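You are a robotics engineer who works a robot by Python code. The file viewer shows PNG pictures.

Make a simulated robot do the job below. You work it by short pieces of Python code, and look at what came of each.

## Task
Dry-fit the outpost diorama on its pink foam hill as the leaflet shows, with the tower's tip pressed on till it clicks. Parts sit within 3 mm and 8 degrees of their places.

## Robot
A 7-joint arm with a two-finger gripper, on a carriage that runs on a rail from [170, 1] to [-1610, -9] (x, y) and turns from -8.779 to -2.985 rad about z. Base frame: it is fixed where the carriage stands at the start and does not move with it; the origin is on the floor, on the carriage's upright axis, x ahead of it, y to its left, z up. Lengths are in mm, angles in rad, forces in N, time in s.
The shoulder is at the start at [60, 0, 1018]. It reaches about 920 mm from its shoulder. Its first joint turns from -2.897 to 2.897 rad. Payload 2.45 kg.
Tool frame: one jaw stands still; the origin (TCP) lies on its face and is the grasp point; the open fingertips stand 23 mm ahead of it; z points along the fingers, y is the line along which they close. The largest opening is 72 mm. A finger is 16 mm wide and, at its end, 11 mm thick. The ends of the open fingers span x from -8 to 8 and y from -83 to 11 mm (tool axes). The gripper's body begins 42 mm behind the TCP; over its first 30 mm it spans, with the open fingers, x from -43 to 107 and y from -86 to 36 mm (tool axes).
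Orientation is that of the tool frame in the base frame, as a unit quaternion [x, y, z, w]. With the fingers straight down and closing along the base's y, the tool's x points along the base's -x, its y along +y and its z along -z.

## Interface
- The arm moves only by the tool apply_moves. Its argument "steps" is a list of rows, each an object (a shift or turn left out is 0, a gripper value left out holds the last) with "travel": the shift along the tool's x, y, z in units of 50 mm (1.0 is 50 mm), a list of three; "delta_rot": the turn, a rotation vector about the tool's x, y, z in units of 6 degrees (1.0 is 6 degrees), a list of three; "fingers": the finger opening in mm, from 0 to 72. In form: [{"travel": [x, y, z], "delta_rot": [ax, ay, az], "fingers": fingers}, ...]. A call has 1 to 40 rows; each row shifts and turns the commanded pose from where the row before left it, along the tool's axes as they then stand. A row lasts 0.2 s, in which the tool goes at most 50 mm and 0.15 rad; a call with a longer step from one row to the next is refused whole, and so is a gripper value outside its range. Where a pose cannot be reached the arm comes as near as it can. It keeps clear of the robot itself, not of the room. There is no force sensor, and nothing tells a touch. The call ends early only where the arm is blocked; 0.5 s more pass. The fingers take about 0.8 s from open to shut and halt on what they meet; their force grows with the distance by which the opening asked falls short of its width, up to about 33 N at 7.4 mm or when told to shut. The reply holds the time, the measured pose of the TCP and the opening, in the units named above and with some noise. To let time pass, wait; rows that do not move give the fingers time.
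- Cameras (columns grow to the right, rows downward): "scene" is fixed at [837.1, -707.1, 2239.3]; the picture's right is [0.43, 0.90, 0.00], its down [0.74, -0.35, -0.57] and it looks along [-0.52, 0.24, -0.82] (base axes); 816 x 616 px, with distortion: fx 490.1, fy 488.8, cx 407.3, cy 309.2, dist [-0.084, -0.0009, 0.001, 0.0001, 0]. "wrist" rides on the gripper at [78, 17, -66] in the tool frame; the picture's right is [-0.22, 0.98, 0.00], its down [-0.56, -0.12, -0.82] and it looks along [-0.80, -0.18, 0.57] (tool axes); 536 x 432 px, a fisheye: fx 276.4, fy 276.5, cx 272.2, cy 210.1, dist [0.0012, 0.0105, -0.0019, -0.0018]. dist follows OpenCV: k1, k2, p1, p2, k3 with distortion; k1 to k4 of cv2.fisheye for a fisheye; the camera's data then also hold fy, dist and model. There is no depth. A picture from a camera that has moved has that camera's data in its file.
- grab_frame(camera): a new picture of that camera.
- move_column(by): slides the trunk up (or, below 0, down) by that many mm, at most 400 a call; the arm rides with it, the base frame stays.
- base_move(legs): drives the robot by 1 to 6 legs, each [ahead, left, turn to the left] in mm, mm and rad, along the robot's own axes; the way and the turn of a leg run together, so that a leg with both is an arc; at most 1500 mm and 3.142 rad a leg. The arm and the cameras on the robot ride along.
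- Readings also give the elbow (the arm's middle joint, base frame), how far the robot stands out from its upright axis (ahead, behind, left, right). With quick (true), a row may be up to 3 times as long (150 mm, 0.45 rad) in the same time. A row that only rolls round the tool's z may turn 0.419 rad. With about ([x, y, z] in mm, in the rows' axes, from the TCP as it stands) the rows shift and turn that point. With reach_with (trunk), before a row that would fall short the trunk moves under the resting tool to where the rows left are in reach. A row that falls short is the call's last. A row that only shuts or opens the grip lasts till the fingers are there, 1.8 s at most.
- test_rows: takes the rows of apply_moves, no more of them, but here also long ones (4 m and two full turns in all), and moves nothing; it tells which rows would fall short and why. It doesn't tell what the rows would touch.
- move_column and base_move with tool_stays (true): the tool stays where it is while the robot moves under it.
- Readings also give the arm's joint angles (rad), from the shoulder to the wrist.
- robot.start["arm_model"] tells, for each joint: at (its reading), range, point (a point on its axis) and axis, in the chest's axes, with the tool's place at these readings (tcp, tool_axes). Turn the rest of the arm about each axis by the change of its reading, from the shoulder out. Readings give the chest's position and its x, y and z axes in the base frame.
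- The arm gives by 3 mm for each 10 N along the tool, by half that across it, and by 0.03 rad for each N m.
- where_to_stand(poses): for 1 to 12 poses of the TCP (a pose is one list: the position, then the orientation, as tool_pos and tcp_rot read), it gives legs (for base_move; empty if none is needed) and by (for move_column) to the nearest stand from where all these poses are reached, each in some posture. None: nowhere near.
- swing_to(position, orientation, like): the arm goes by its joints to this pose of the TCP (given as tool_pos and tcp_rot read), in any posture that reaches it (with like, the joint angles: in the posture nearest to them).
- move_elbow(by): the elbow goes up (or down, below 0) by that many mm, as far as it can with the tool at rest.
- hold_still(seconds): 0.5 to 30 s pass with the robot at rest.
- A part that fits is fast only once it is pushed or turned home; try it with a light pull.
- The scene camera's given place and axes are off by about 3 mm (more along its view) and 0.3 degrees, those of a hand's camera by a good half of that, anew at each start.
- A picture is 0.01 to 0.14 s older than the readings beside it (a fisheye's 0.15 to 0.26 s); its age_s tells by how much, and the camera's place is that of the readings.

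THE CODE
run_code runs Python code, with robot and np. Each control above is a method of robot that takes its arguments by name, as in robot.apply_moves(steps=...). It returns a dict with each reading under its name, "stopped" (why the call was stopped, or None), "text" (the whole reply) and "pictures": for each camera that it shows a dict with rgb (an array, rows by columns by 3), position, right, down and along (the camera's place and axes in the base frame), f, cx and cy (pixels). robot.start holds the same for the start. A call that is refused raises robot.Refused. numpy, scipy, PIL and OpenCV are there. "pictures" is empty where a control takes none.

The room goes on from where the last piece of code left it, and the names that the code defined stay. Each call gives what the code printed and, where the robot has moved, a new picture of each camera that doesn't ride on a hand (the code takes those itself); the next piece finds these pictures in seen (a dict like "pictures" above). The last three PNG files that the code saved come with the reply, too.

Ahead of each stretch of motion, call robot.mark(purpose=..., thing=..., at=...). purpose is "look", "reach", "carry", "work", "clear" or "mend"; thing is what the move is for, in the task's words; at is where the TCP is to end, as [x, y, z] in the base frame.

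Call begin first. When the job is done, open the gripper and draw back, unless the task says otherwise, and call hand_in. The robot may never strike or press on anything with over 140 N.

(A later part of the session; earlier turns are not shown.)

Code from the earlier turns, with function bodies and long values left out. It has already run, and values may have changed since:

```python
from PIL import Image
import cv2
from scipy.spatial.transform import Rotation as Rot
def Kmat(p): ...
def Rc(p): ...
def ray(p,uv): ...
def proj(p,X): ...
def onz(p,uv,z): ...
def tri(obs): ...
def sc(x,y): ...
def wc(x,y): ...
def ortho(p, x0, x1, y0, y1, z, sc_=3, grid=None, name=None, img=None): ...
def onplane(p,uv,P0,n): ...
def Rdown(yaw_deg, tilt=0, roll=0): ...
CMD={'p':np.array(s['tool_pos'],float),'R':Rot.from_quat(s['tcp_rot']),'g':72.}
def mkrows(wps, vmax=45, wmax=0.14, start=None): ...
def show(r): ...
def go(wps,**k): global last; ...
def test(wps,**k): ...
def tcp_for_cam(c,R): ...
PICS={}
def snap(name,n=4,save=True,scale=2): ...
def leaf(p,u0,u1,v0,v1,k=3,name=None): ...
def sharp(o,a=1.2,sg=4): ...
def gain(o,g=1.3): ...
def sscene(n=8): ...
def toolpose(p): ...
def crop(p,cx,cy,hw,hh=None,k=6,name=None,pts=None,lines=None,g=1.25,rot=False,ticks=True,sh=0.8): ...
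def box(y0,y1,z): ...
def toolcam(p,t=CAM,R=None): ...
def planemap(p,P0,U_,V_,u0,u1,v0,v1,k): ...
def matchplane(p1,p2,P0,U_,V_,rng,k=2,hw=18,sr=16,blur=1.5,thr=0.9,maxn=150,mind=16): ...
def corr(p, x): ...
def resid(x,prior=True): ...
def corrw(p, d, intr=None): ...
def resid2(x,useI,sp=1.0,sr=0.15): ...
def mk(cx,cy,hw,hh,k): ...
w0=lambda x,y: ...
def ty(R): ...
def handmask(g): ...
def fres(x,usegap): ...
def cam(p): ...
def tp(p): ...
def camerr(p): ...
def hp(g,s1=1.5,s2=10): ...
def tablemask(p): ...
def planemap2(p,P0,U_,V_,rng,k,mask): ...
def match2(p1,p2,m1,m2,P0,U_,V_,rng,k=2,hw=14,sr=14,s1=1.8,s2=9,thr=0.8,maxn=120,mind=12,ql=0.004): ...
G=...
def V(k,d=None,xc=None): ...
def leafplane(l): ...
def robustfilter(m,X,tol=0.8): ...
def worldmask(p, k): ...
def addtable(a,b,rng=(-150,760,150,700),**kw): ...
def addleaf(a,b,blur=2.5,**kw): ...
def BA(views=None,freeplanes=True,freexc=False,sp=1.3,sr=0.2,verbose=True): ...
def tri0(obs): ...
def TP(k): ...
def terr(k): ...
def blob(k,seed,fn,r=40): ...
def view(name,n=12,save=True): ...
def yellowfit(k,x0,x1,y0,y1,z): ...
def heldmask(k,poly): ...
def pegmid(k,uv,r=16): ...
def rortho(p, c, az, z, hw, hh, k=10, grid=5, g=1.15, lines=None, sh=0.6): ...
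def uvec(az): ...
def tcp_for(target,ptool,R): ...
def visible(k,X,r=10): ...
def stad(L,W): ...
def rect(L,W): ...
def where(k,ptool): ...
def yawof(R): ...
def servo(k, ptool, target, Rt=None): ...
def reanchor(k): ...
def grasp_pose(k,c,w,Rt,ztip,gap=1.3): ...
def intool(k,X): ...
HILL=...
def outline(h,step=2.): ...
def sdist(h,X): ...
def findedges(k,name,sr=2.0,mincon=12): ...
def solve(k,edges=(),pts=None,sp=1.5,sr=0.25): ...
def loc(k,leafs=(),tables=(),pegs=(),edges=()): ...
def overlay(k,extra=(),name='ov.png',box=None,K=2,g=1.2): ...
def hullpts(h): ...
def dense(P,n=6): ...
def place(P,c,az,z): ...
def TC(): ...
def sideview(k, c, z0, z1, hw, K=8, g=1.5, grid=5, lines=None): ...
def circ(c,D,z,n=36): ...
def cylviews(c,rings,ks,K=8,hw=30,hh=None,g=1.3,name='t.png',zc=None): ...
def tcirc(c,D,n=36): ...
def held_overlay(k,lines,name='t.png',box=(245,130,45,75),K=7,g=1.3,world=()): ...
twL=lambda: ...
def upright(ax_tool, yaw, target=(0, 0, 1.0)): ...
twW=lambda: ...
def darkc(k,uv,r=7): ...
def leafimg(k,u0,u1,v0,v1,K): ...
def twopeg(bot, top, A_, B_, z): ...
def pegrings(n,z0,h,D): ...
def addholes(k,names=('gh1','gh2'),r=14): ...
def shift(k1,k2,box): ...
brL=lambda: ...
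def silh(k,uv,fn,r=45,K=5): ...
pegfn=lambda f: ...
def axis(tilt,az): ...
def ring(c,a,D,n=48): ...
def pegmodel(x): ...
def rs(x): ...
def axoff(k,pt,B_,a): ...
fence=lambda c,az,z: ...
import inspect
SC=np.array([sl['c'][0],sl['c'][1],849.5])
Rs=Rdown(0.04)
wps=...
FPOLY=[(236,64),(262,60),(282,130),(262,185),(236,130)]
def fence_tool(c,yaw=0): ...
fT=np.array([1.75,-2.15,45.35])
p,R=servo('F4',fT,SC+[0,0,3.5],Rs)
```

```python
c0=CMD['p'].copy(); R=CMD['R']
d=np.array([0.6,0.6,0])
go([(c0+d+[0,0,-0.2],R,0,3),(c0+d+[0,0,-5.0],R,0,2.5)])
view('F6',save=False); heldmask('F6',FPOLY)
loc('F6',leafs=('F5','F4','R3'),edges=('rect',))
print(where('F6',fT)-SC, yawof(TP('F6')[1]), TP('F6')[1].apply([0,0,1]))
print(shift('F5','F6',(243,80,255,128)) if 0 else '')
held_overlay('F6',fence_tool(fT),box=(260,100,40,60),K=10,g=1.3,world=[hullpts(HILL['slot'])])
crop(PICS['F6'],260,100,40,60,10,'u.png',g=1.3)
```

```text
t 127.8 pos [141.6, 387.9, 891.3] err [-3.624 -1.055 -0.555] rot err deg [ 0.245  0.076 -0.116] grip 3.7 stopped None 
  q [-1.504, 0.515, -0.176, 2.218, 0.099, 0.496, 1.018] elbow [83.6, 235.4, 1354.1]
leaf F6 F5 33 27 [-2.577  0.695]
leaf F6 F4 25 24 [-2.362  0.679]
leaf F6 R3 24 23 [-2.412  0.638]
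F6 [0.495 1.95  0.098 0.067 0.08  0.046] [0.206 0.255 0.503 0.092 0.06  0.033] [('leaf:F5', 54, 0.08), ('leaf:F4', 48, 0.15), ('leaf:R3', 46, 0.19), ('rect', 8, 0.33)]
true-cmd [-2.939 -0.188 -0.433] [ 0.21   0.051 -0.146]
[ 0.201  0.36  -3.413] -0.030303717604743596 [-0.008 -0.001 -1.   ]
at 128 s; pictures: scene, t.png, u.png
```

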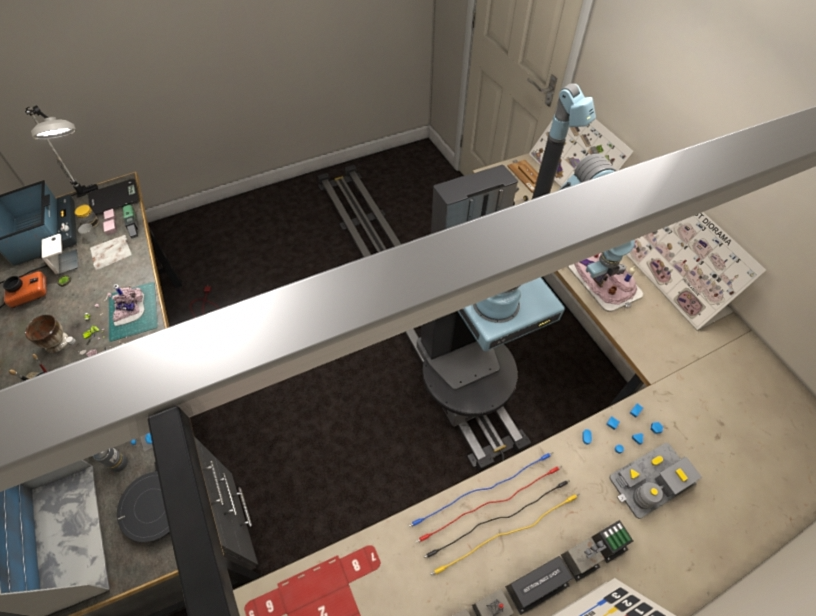

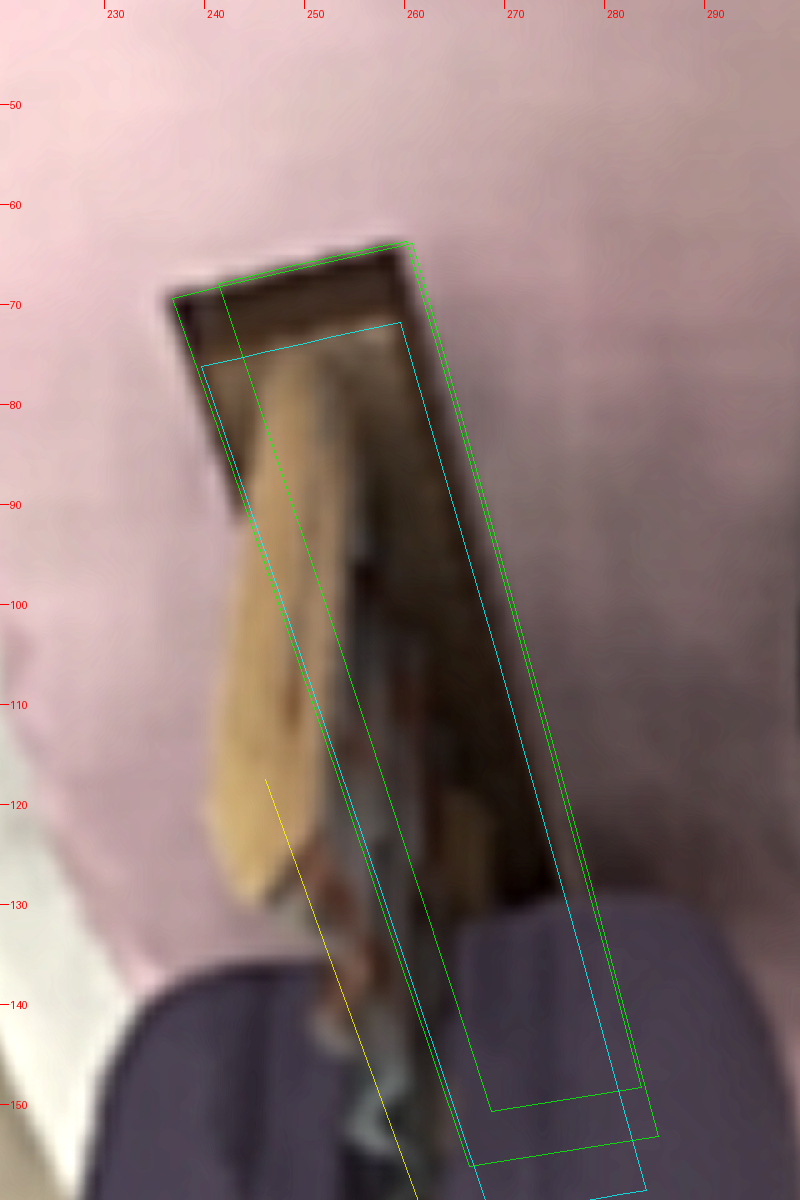

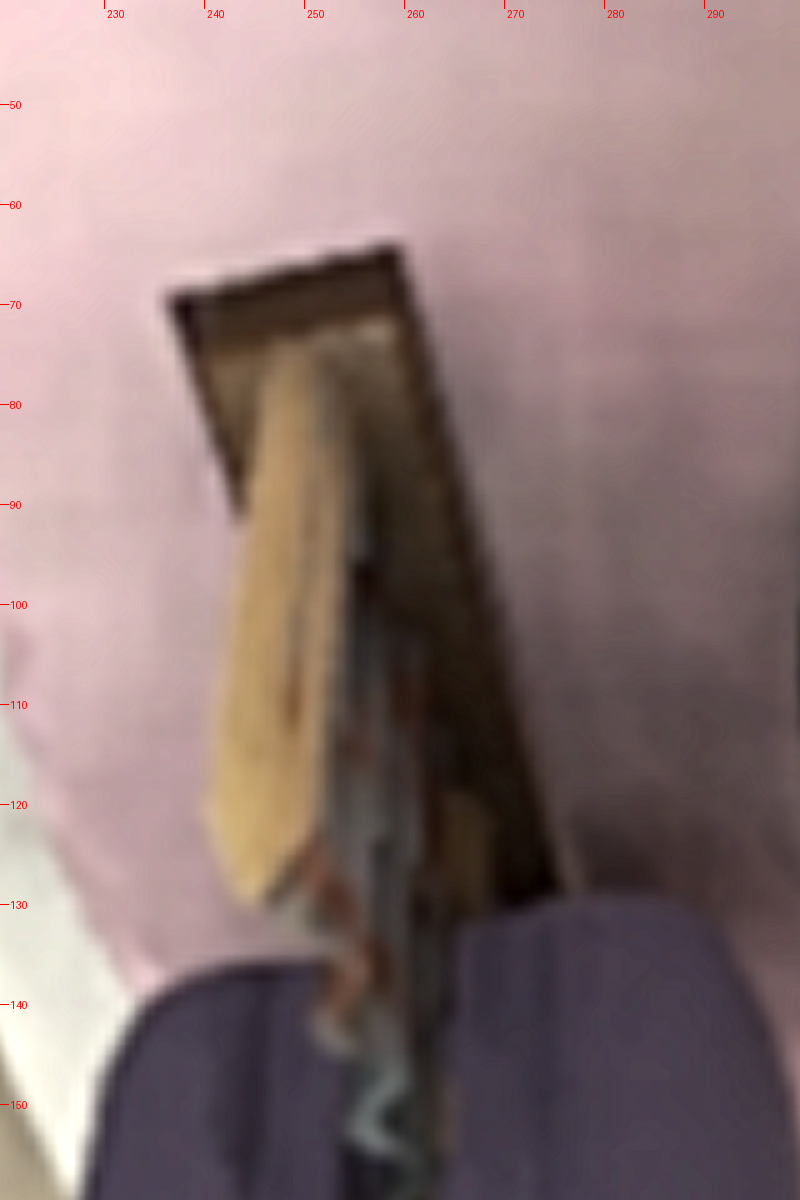

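```python
c0=CMD['p'].copy(); R=CMD['R']
go([(c0+[0,-0.3,-2.8],R,0,1.5)])
view('F7',save=False); heldmask('F7',FPOLY)
loc('F7',leafs=('F6','F5','R3'),edges=('rect',))
print(where('F7',fT)-SC, yawof(TP('F7')[1]), TP('F7')[1].apply([0,0,1]))
held_overlay('F7',fence_tool(fT),box=(260,100,40,60),K=10,g=1.3,world=[hullpts(HILL['slot'])])
crop(PICS['F7'],260,100,40,60,10,'u.png',g=1.3)
```

```text
t 128.4 pos [140.7, 387.9, 888.6] err [-4.524 -0.755 -0.455] rot err deg [ 0.245 -0.039 -0.116] grip 3.7 stopped None 
  q [-1.503, 0.522, -0.175, 2.22, 0.103, 0.487, 1.021] elbow [82.3, 234.9, 1352.8]
leaf F7 F6 29 27 [-3.666  0.102]
leaf F7 F5 25 22 [-3.701  0.201]
leaf F7 R3 19 18 [-3.469  0.118]
F7 [ 0.444  1.48  -0.089  0.092  0.177  0.147] [0.211 0.297 0.539 0.102 0.064 0.038] [('leaf:F6', 54, 0.16), ('leaf:F5', 44, 0.17), ('leaf:R3', 36, 0.18), ('rect', 8, 0.22)]
true-cmd [-2.922 -0.017  0.502] [ 0.298  0.09  -0.115]
[ 0.187  0.3   -5.279] 0.0018260651867783094 [-0.008  0.001 -1.   ]
at 128 s; pictures: scene, t.png, u.png
```

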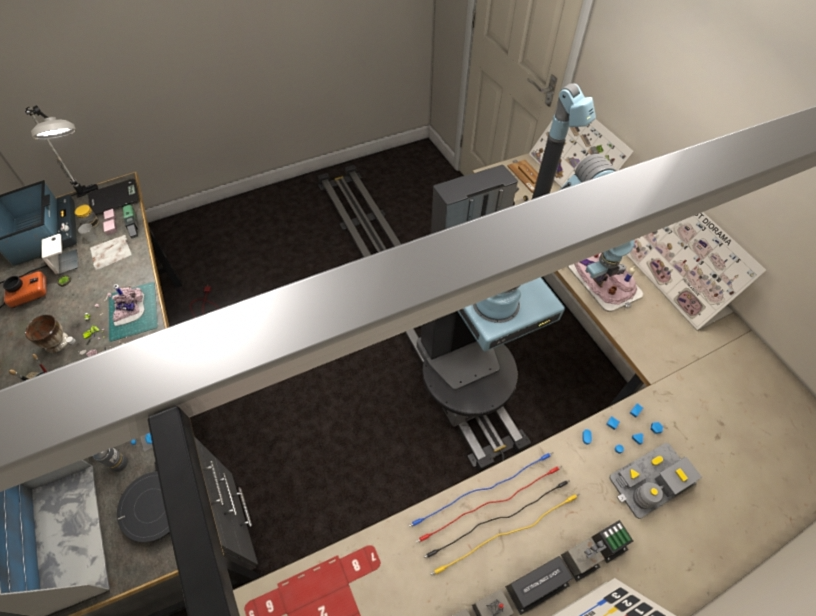

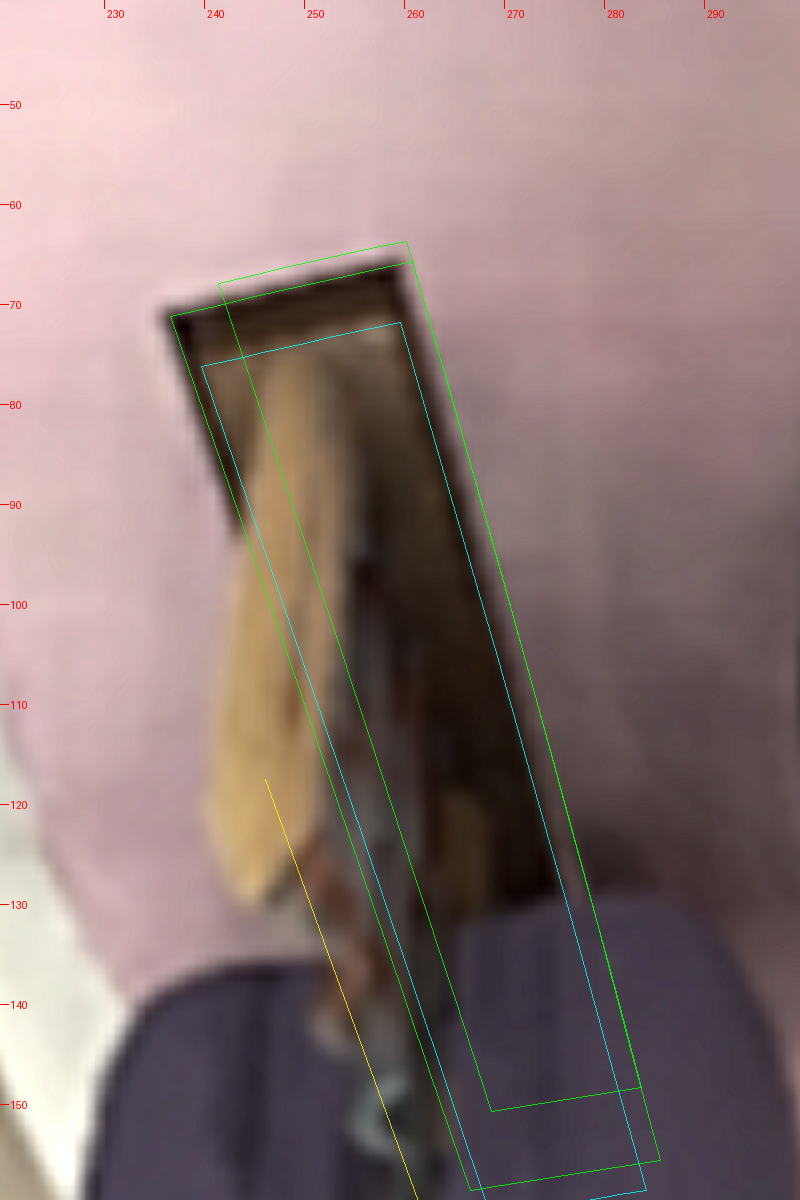

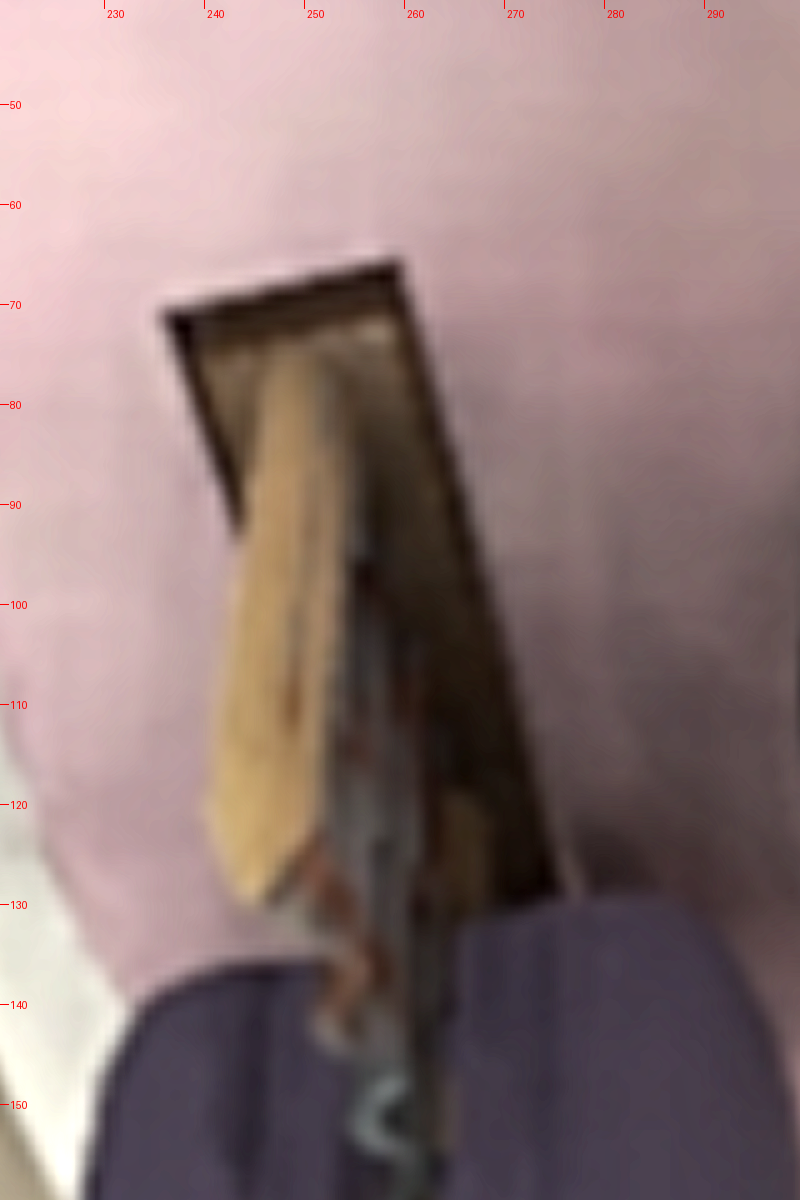

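```python
c0=CMD['p'].copy(); R=CMD['R']
robot.mark(purpose='clear',thing='fence',at=[float(x) for x in c0+[0,2,45]])
go([(None,None,13),(c0+[0,2.0,0.8],R,13,1.2)])
view('F8',save=False); heldmask('F8',[(228,60),(262,56),(282,130),(262,185),(228,130)])
loc('F8',leafs=('F7','F6','R3'),edges=('rect',))
print(where('F8',fT)-SC, yawof(TP('F8')[1]), TP('F8')[1].apply([0,0,1]))
crop(PICS['F8'],255,110,40,70,9,'t.png',g=1.3,lines=[proj(V('F8'),L) for L in fence([SC[0],SC[1],0],0.04,844.3)])
crop(PICS['F8'],255,110,40,70,9,'u.png',g=1.3)
```

```text
t 129.6 pos [139.8, 391.0, 888.5] err [-5.424  0.345 -1.355] rot err deg [ 0.245 -0.039 -0.116] grip 12.7 stopped None 
  q [-1.506, 0.524, -0.176, 2.213, 0.101, 0.49, 1.021] elbow [80.4, 233.9, 1351.6]
leaf F8 F7 36 29 [ 1.458 -0.059]
leaf F8 F6 37 29 [1.505 0.   ]
leaf F8 R3 25 24 [ 1.604 -0.037]
F8 [ 1.758 -0.501 -0.062  0.162  0.11   0.038] [0.205 0.265 0.495 0.101 0.054 0.034] [('leaf:F7', 58, 0.11), ('leaf:F6', 58, 0.1), ('leaf:R3', 48, 0.18), ('rect', 9, 0.22)]
true-cmd [-2.828 -1.008 -1.148] [ 0.241  0.01  -0.149]
[ 0.343  1.264 -6.13 ] -0.033246160138577785 [-0.007 -0.    -1.   ]
at 130 s; pictures: scene, t.png, u.png
```

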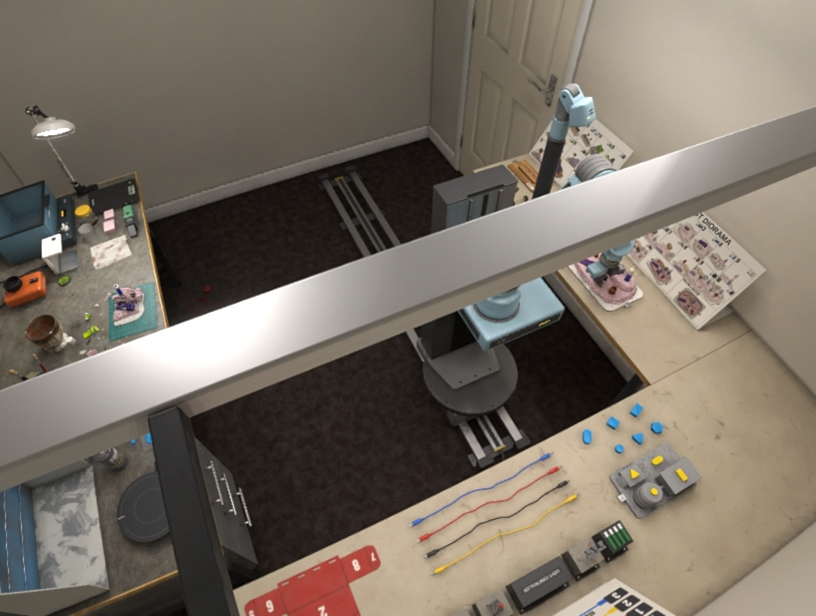

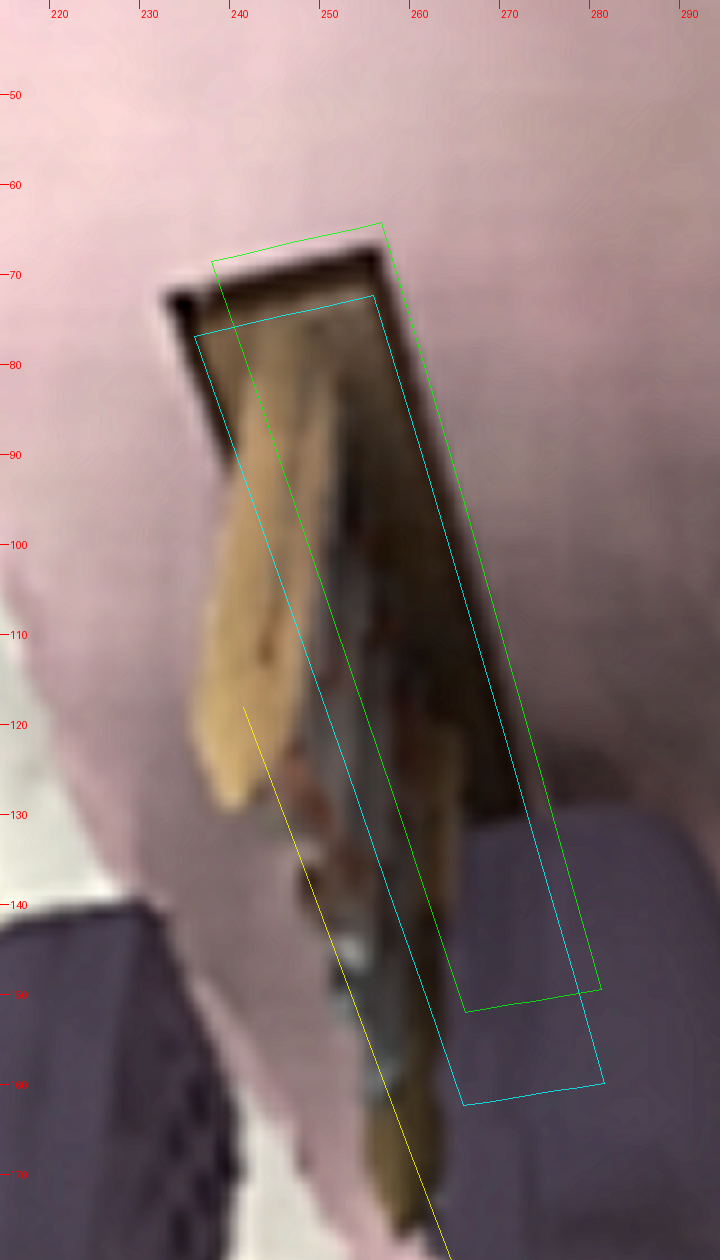

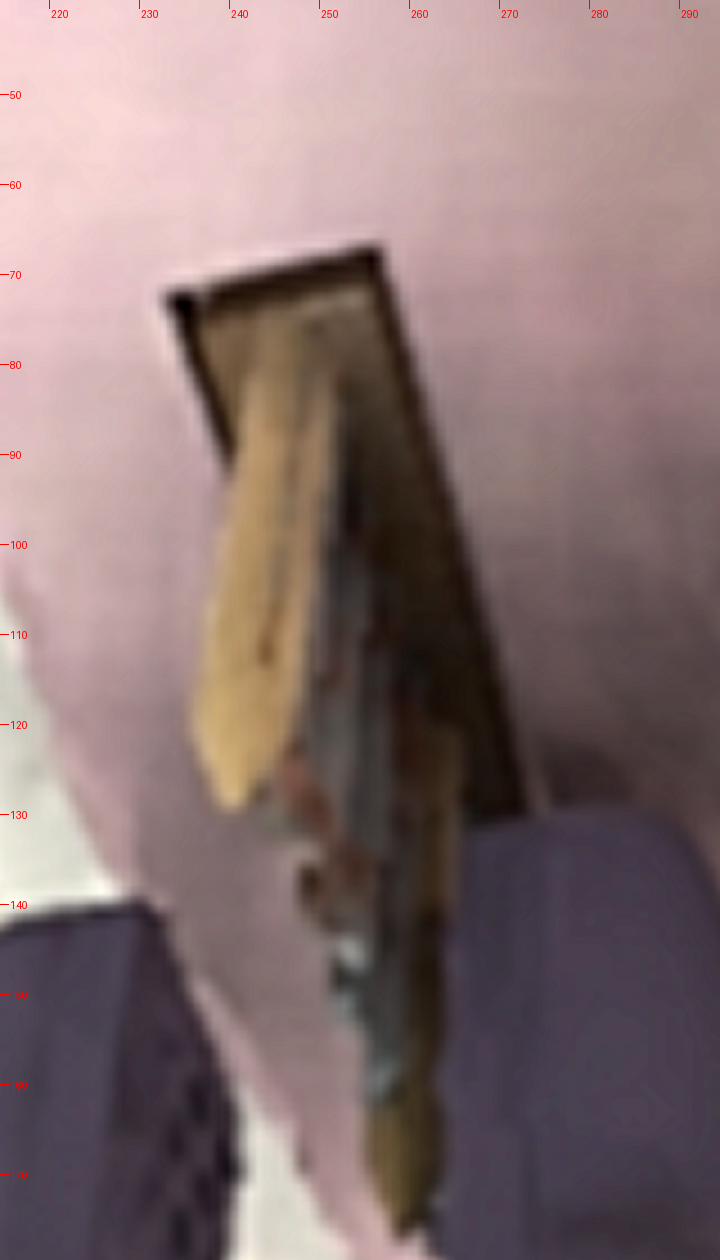

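```python
for k in PICS:
    if k[0] in 'ABCH' and 'cmd' in PICS[k]:
        try:
            a,R_=TP(k); print(k,a.round(0),round(yawof(R_),1),R_.apply([0,0,1]).round(2))
        except Exception as e: print(k,'-')
print({n:(h['c'].round(1),round(float(h['z']),1)) for n,h in HILL.items()})
ims=[Image.fromarray(gain(PICS[k]['rgb'],1.2)) for k in ('B','H1','H2','H6') if k in PICS]
W=Image.new('RGB',(536*2,432*2))
for i,im in enumerate(ims): W.paste(im,((i%2)*536,(i//2)*432))
W.save('t.png')
```

```text
A [ 303.  345. 1005.] 99.6 [ 0.   -0.01 -1.  ]
B [ 161.  621. 1004.] 101.9 [-0.1   0.49 -0.87]
C [320. 603. 941.] 101.9 [-0.05  0.21 -0.98]
H1 [171. 378. 966.] 50.1 [ 0.  0. -1.]
H2 [ 63. 416. 946.] 24.3 [ 0.  0. -1.]
H3 [ 52. 424. 888.] 24.3 [ 0.  0. -1.]
H4 [ 53. 422. 881.] 24.3 [ 0.  0. -1.]
H5 [ 54. 422. 874.] 24.3 [ 0.  0. -1.]
H6 [ 52. 424. 926.] 24.2 [ 0.  0. -1.]
{'rect': (array([ 58. , 412.8]), 849.7), 'slot': (array([140. , 386.2]), 849.2), 'bh': (array([ 35.8, 462.4]), 849.8), 'th': (array([189.3, 476.8]), 872.2)}
at 130 s; pictures: t.png
```

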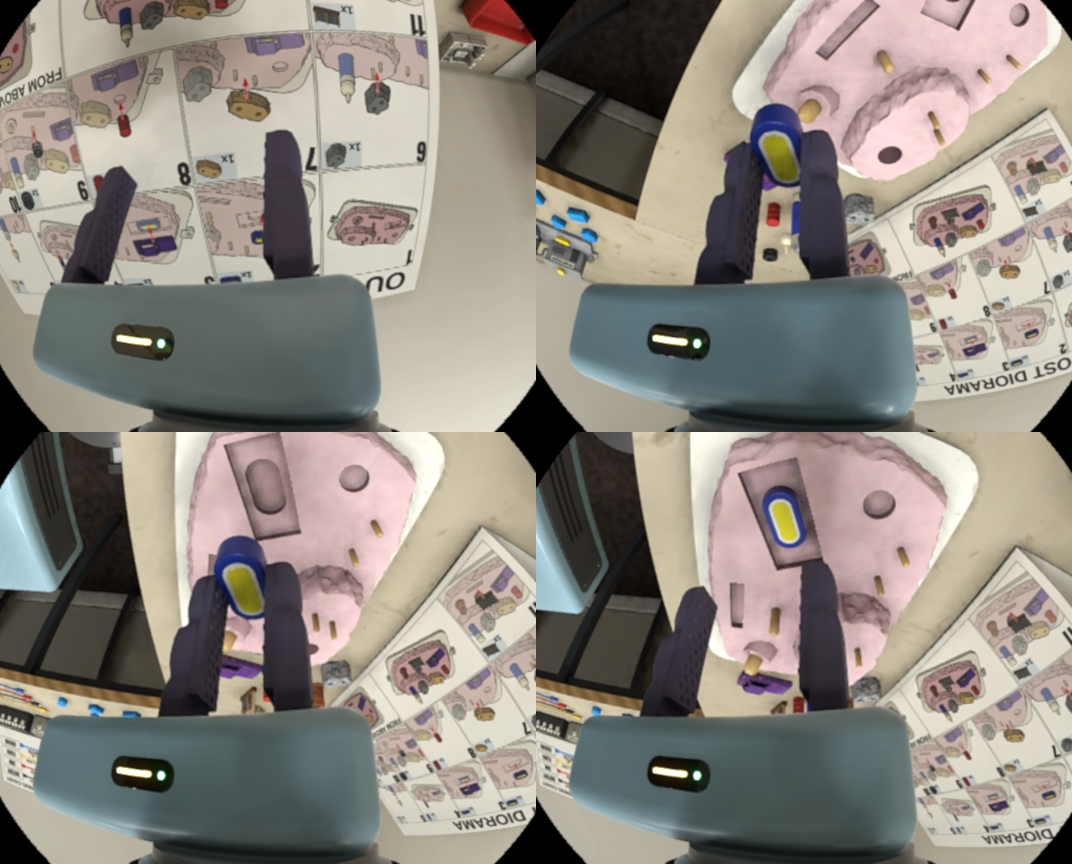

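```python
KP={'veh':(58,412.8,865),'barrel':(35.8,462.4,870),'tan':(95,488,870),'grey':(150,480,890),'tower':(189,477,880),'tip':(189,477,950),'tyre':(138,417,860),'fence':(140,386,870),'pipe':(205,385,880),'h1':(5,400,850),'h2':(10,480,850)}
tc=TC()
for pos,yaw,tilt in [((70,390,1000),10,-15),((70,380,1010),20,-20),((60,385,1000),0,-20),((80,360,1000),30,-20),((60,400,1010),10,-25)]:
    R_=Rdown(yaw,tilt); P=np.array([R_.inv().apply(np.array(v,float)-pos) for v in KP.values()]); uv=proj(tc,P)
    print(pos,yaw,tilt,{n:tuple(u.round().astype(int).tolist()) for n,u in zip(KP,uv)})
c0=CMD['p'].copy(); R=CMD['R']
wps=[(c0+[0,1.2,12],R,13,8),(c0+[0,1.5,40],R,13,20),(c0+[-12,0,75],Rdown(2,-4),30,35),(np.array([62,385,1003.]),Rdown(8,-20),40,35)]
test(wps)
```

```text
(70, 390, 1000) 10 -15 {'veh': (310, 73), 'barrel': (376, 50), 'tan': (397, 123), 'grey': (383, 189), 'tower': (370, 214), 'tip': (386, 270), 'tyre': (312, 158), 'fence': (278, 165), 'pipe': (278, 226), 'h1': (291, 7), 'h2': (391, 20)}
(70, 380, 1010) 20 -20 {'veh': (325, 92), 'barrel': (389, 82), 'tan': (395, 151), 'grey': (374, 211), 'tower': (356, 235), 'tip': (368, 287), 'tyre': (311, 173), 'fence': (278, 174), 'pipe': (267, 233), 'h1': (320, 28), 'h2': (406, 57)}
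(60, 385, 1000) 0 -20 {'veh': (317, 94), 'barrel': (376, 61), 'tan': (410, 128), 'grey': (407, 196), 'tower': (398, 224), 'tip': (420, 277), 'tyre': (333, 176), 'fence': (301, 188), 'pipe': (309, 247), 'h1': (289, 32), 'h2': (386, 27)}
(80, 360, 1000) 30 -20 {'veh': (354, 100), 'barrel': (418, 103), 'tan': (409, 171), 'grey': (378, 226), 'tower': (355, 247), 'tip': (366, 302), 'tyre': (321, 178), 'fence': (289, 175), 'pipe': (265, 234), 'h1': (360, 35), 'h2': (436, 81)}
(60, 400, 1010) 10 -25 {'veh': (302, 111), 'barrel': (362, 88), 'tan': (384, 156), 'grey': (373, 220), 'tower': (361, 247), 'tip': (374, 298), 'tyre': (305, 192), 'fence': (272, 198), 'pipe': (272, 257), 'h1': (286, 50), 'h2': (377, 60)}
9 every row is in reach
at 130 s; pictures: scene
```

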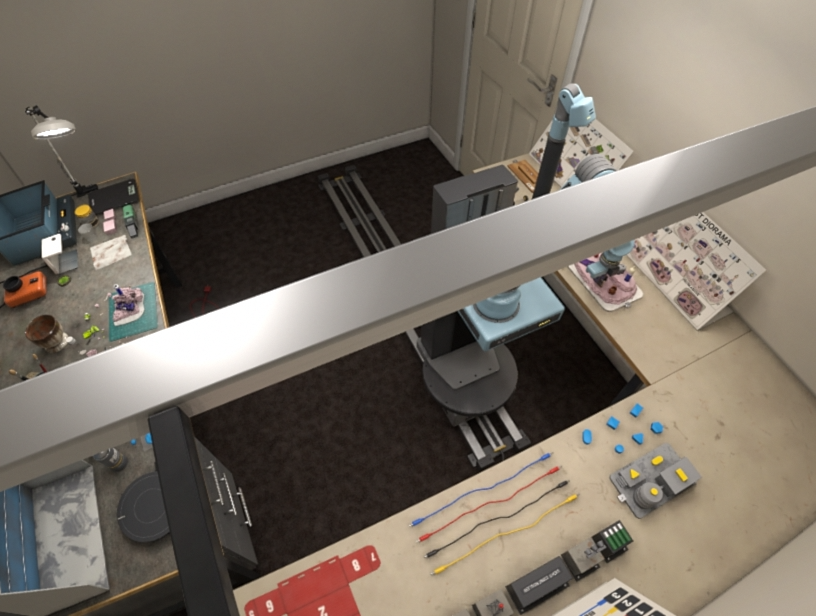

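```python
pe=np.array([66,366,995.]); Re=Rdown(0,-16)
P=np.array([Re.inv().apply(np.array(v,float)-pe) for v in KP.values()]); print({n:tuple(u.round().astype(int).tolist()) for n,u in zip(KP,proj(tc,P))})
wps=[(c0+[0,1.2,10],R,13,6),(c0+[0,1.5,40],R,13,18),(c0+[-12,-3,72],Rdown(0,-4),30,35),(pe,Re,40,35)]
test(wps)
robot.mark(purpose='clear',thing='fence',at=[float(x) for x in pe])
go(wps)
view('Z1',save=False)
crop(PICS['Z1'],370,165,120,165,4,'t.png',g=1.2)
crop(PICS['Z1'],268,216,268,216,2,'u.png',g=1.2)
```

```text
{'veh': (339, 73), 'barrel': (401, 41), 'tan': (431, 111), 'grey': (427, 180), 'tower': (416, 207), 'tip': (441, 262), 'tyre': (352, 159), 'fence': (320, 171), 'pipe': (326, 231), 'h1': (309, 9), 'h2': (409, 8)}
8 every row is in reach
t 131.6 pos [60.9, 364.4, 994.4] err [-5.1 -1.6 -0.6] rot err deg [ 0.308 -0.372 -0.275] grip 40.0 stopped None 
  q [-1.48, 0.25, -0.054, 2.232, 0.204, 0.864, 0.871] elbow [75.8, 135.4, 1403.2]
at 132 s; pictures: scene, t.png, u.png
```

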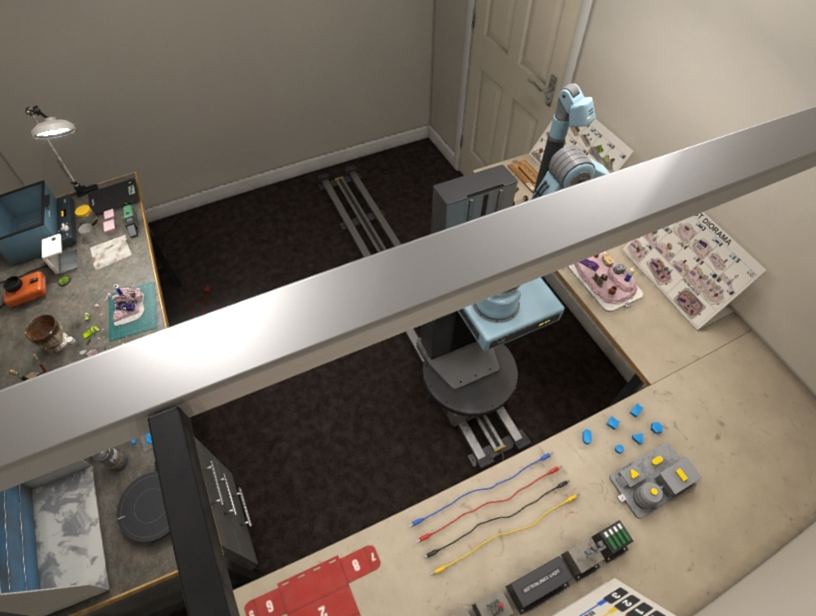

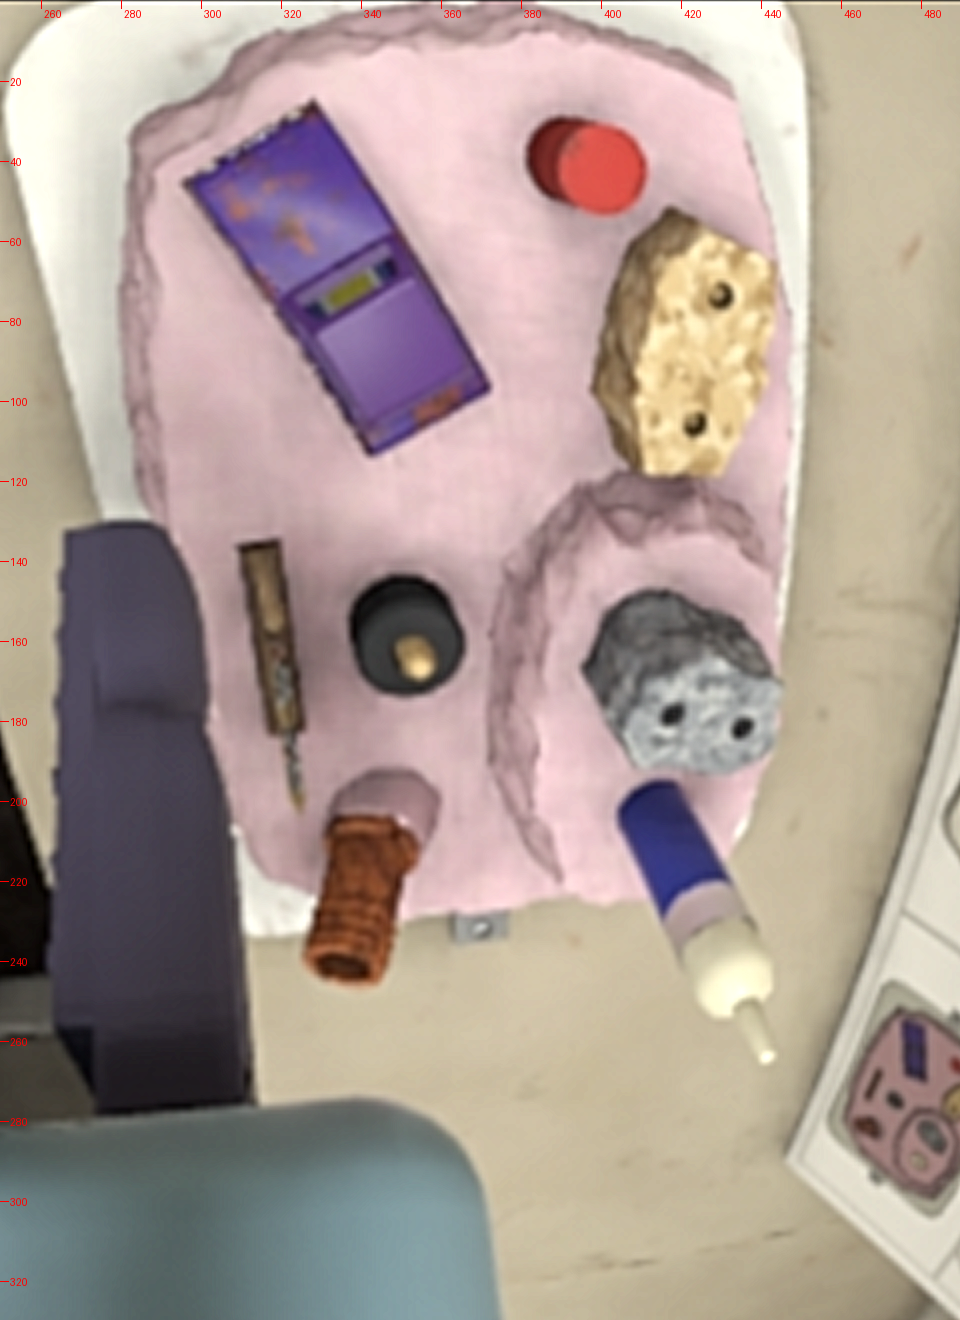

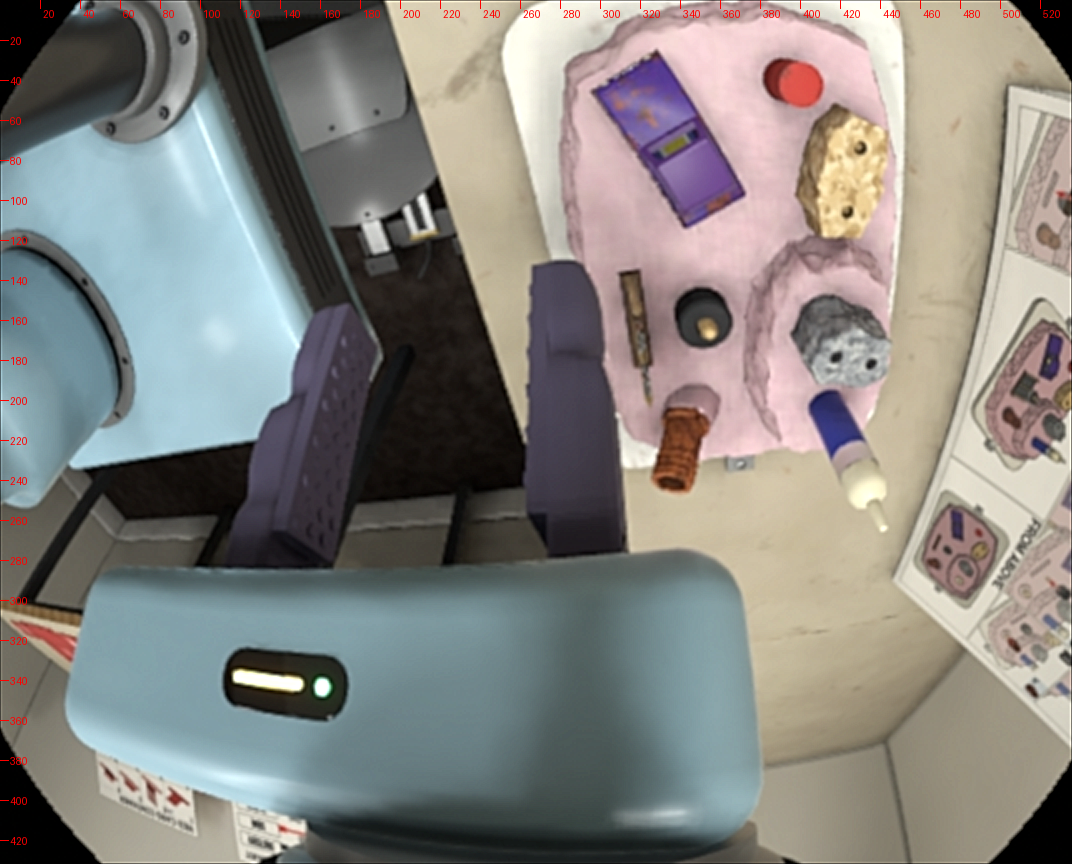

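```python
loc('Z1',leafs=('F4','H2','H6','R3'),edges=())
v=V('Z1')
L=fence([SC[0],SC[1],0],0.04,843.8)[1:]+[hullpts(HILL['rect']),hullpts(HILL['bh']),hullpts(HILL['th']),np.array([[189.3,476.8,z] for z in np.linspace(872,952.5,10)]),np.array([[35.8,462.4,z] for z in np.linspace(850,875,5)])]
crop(PICS['Z1'],370,145,95,135,5,'t.png',g=1.2,lines=[proj(v,l) for l in L])
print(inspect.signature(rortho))
import glob,os
print(sorted(glob.glob('*.png'),key=os.path.getmtime)[-60:])
```

```text
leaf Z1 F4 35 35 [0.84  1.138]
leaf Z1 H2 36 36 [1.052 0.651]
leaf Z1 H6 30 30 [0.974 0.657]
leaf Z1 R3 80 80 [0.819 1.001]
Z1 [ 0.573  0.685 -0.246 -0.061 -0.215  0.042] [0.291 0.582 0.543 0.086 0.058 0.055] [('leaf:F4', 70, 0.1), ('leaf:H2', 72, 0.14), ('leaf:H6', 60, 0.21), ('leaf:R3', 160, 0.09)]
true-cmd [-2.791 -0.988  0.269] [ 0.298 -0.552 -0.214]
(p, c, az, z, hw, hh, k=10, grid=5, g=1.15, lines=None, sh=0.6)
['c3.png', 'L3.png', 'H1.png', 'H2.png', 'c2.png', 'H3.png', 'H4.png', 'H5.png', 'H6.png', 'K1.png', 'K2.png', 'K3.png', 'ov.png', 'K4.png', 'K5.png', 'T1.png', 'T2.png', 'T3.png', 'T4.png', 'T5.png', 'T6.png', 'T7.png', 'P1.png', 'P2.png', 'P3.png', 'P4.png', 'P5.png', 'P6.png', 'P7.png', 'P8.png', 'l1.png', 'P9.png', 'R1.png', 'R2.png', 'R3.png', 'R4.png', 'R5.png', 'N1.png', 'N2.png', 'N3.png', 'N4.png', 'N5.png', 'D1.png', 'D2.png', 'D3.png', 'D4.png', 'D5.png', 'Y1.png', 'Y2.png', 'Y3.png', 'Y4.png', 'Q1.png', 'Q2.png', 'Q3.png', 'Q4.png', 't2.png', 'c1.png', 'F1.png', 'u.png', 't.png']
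at 132 s; pictures: t.png
```

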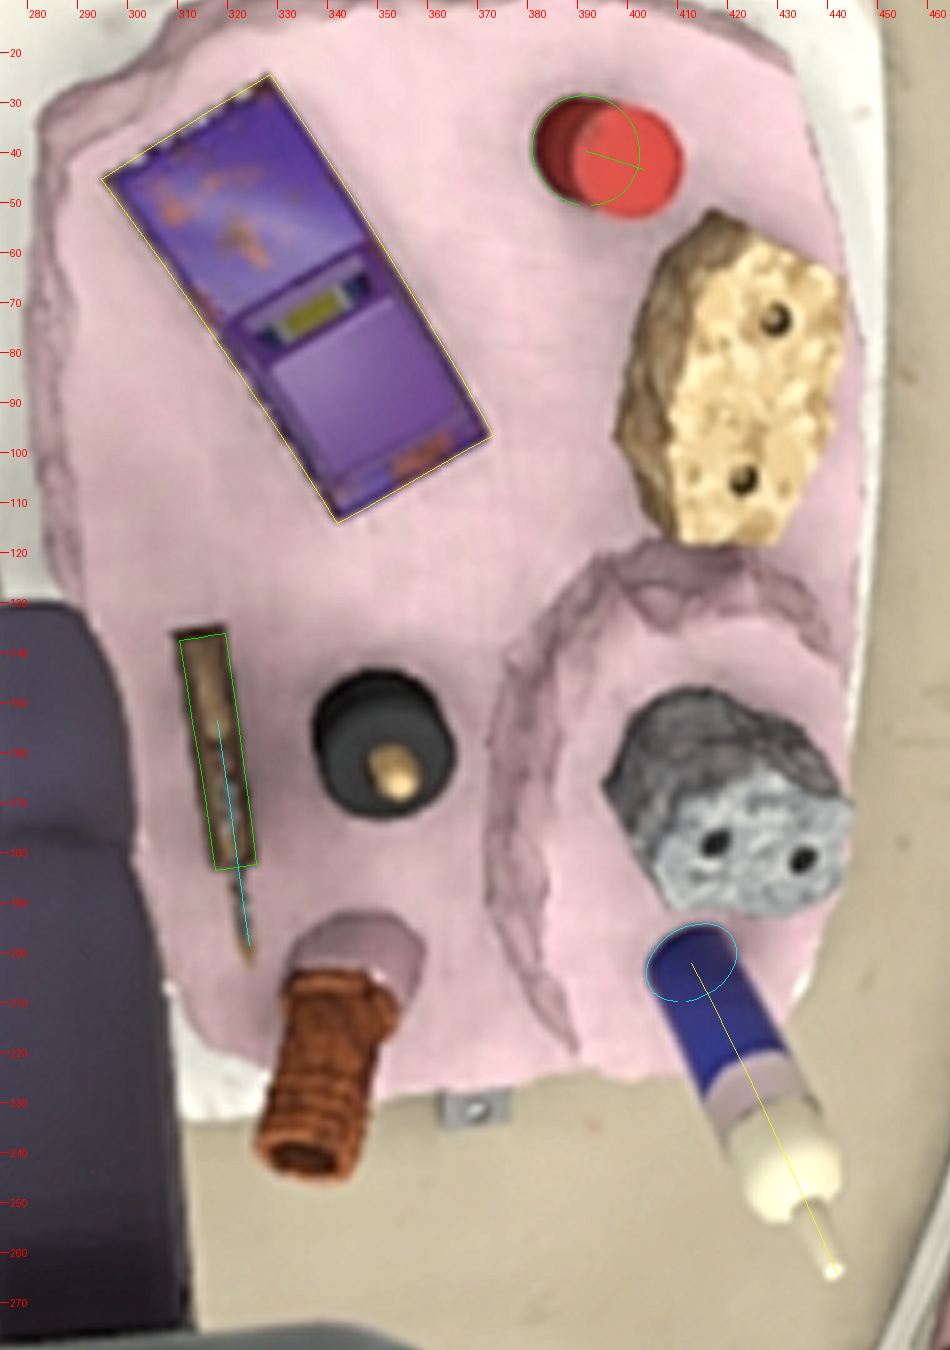

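```python
P0,n,u,v_=leafplane(G['leaf'])
def leafortho(k,box,s=4):
    xs=np.arange(box[0],box[1],1/s); ys=np.arange(box[2],box[3],1/s)
    X=P0+xs[None,:,None]*u+ys[:,None,None]*v_
    uv=proj(V(k),X.reshape(-1,3)).reshape(len(ys),len(xs),2).astype(np.float32)
    return gain(sharp(cv2.remap(PICS[k]['rgb'],uv[...,0],uv[...,1],cv2.INTER_CUBIC),0.8,s*0.9),1.15)
im=leafortho('C',(-215,230,-165,160),3)
Image.fromarray(im[::-1]).save('t.png')
s=robot.grab_frame(camera='scene')['pictures']['scene']
crop(s,650,300,95,65,6,'u.png',g=1.0)
```

```text
at 132 s; pictures: t.png, u.png
```

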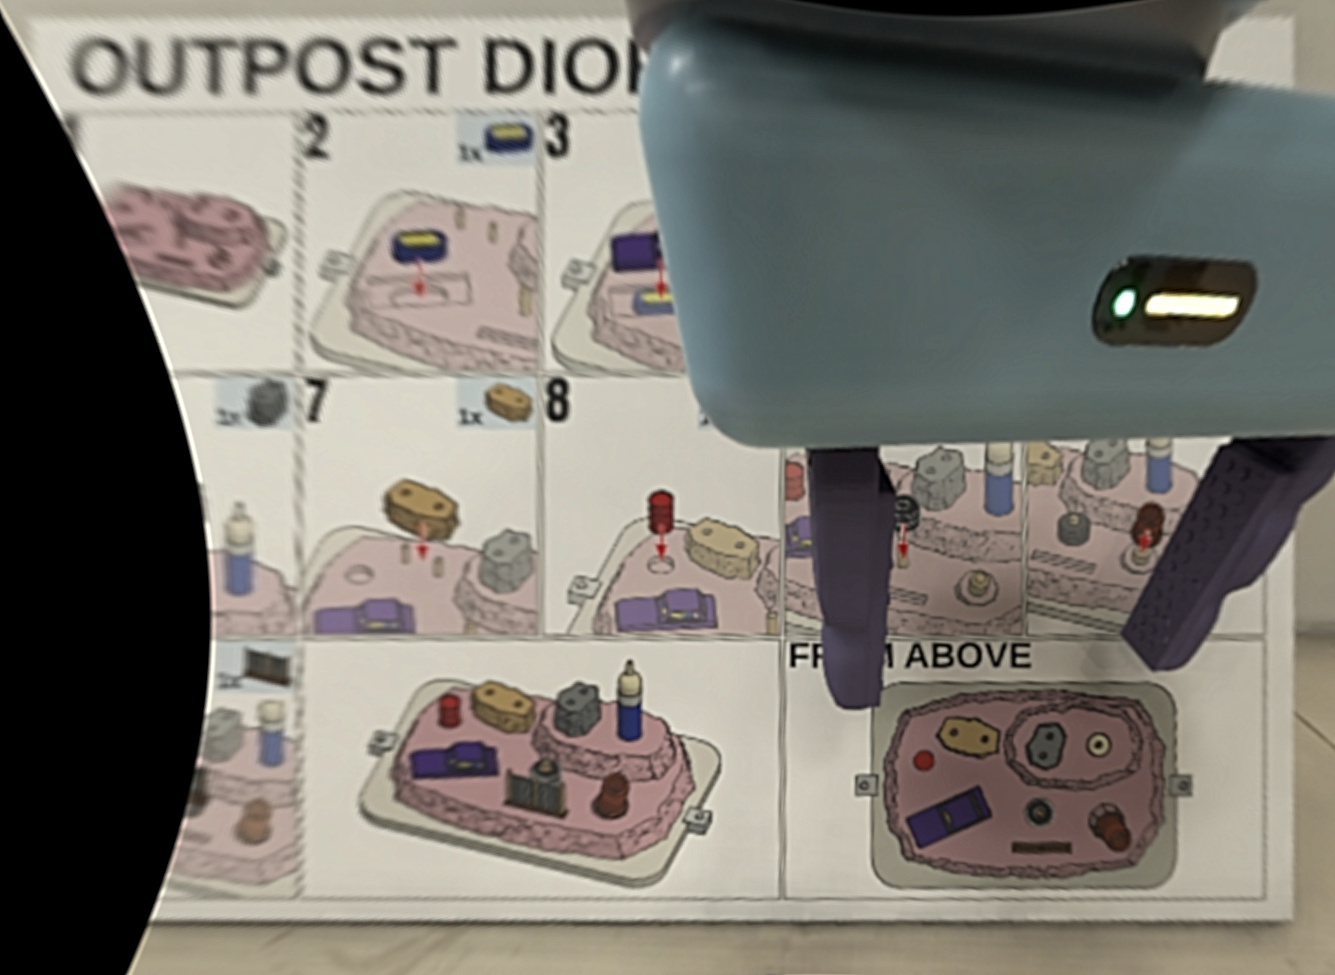

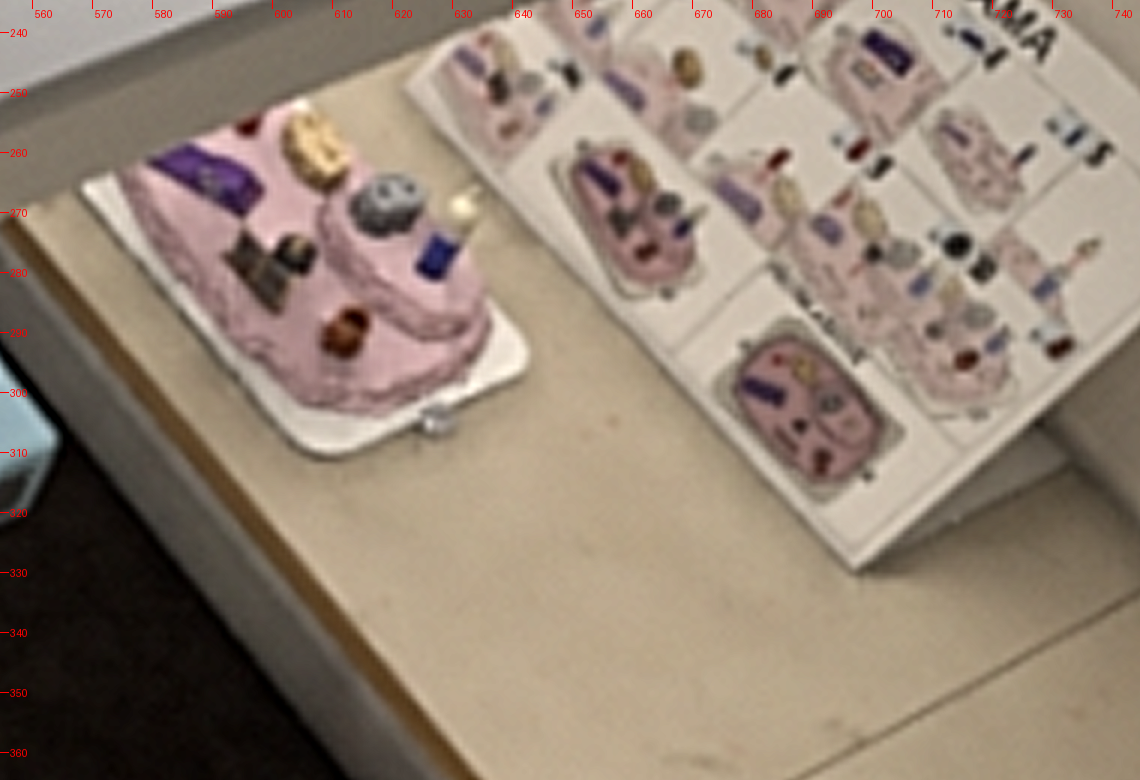

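Request:
hand_in()

```text
Handed in.
```

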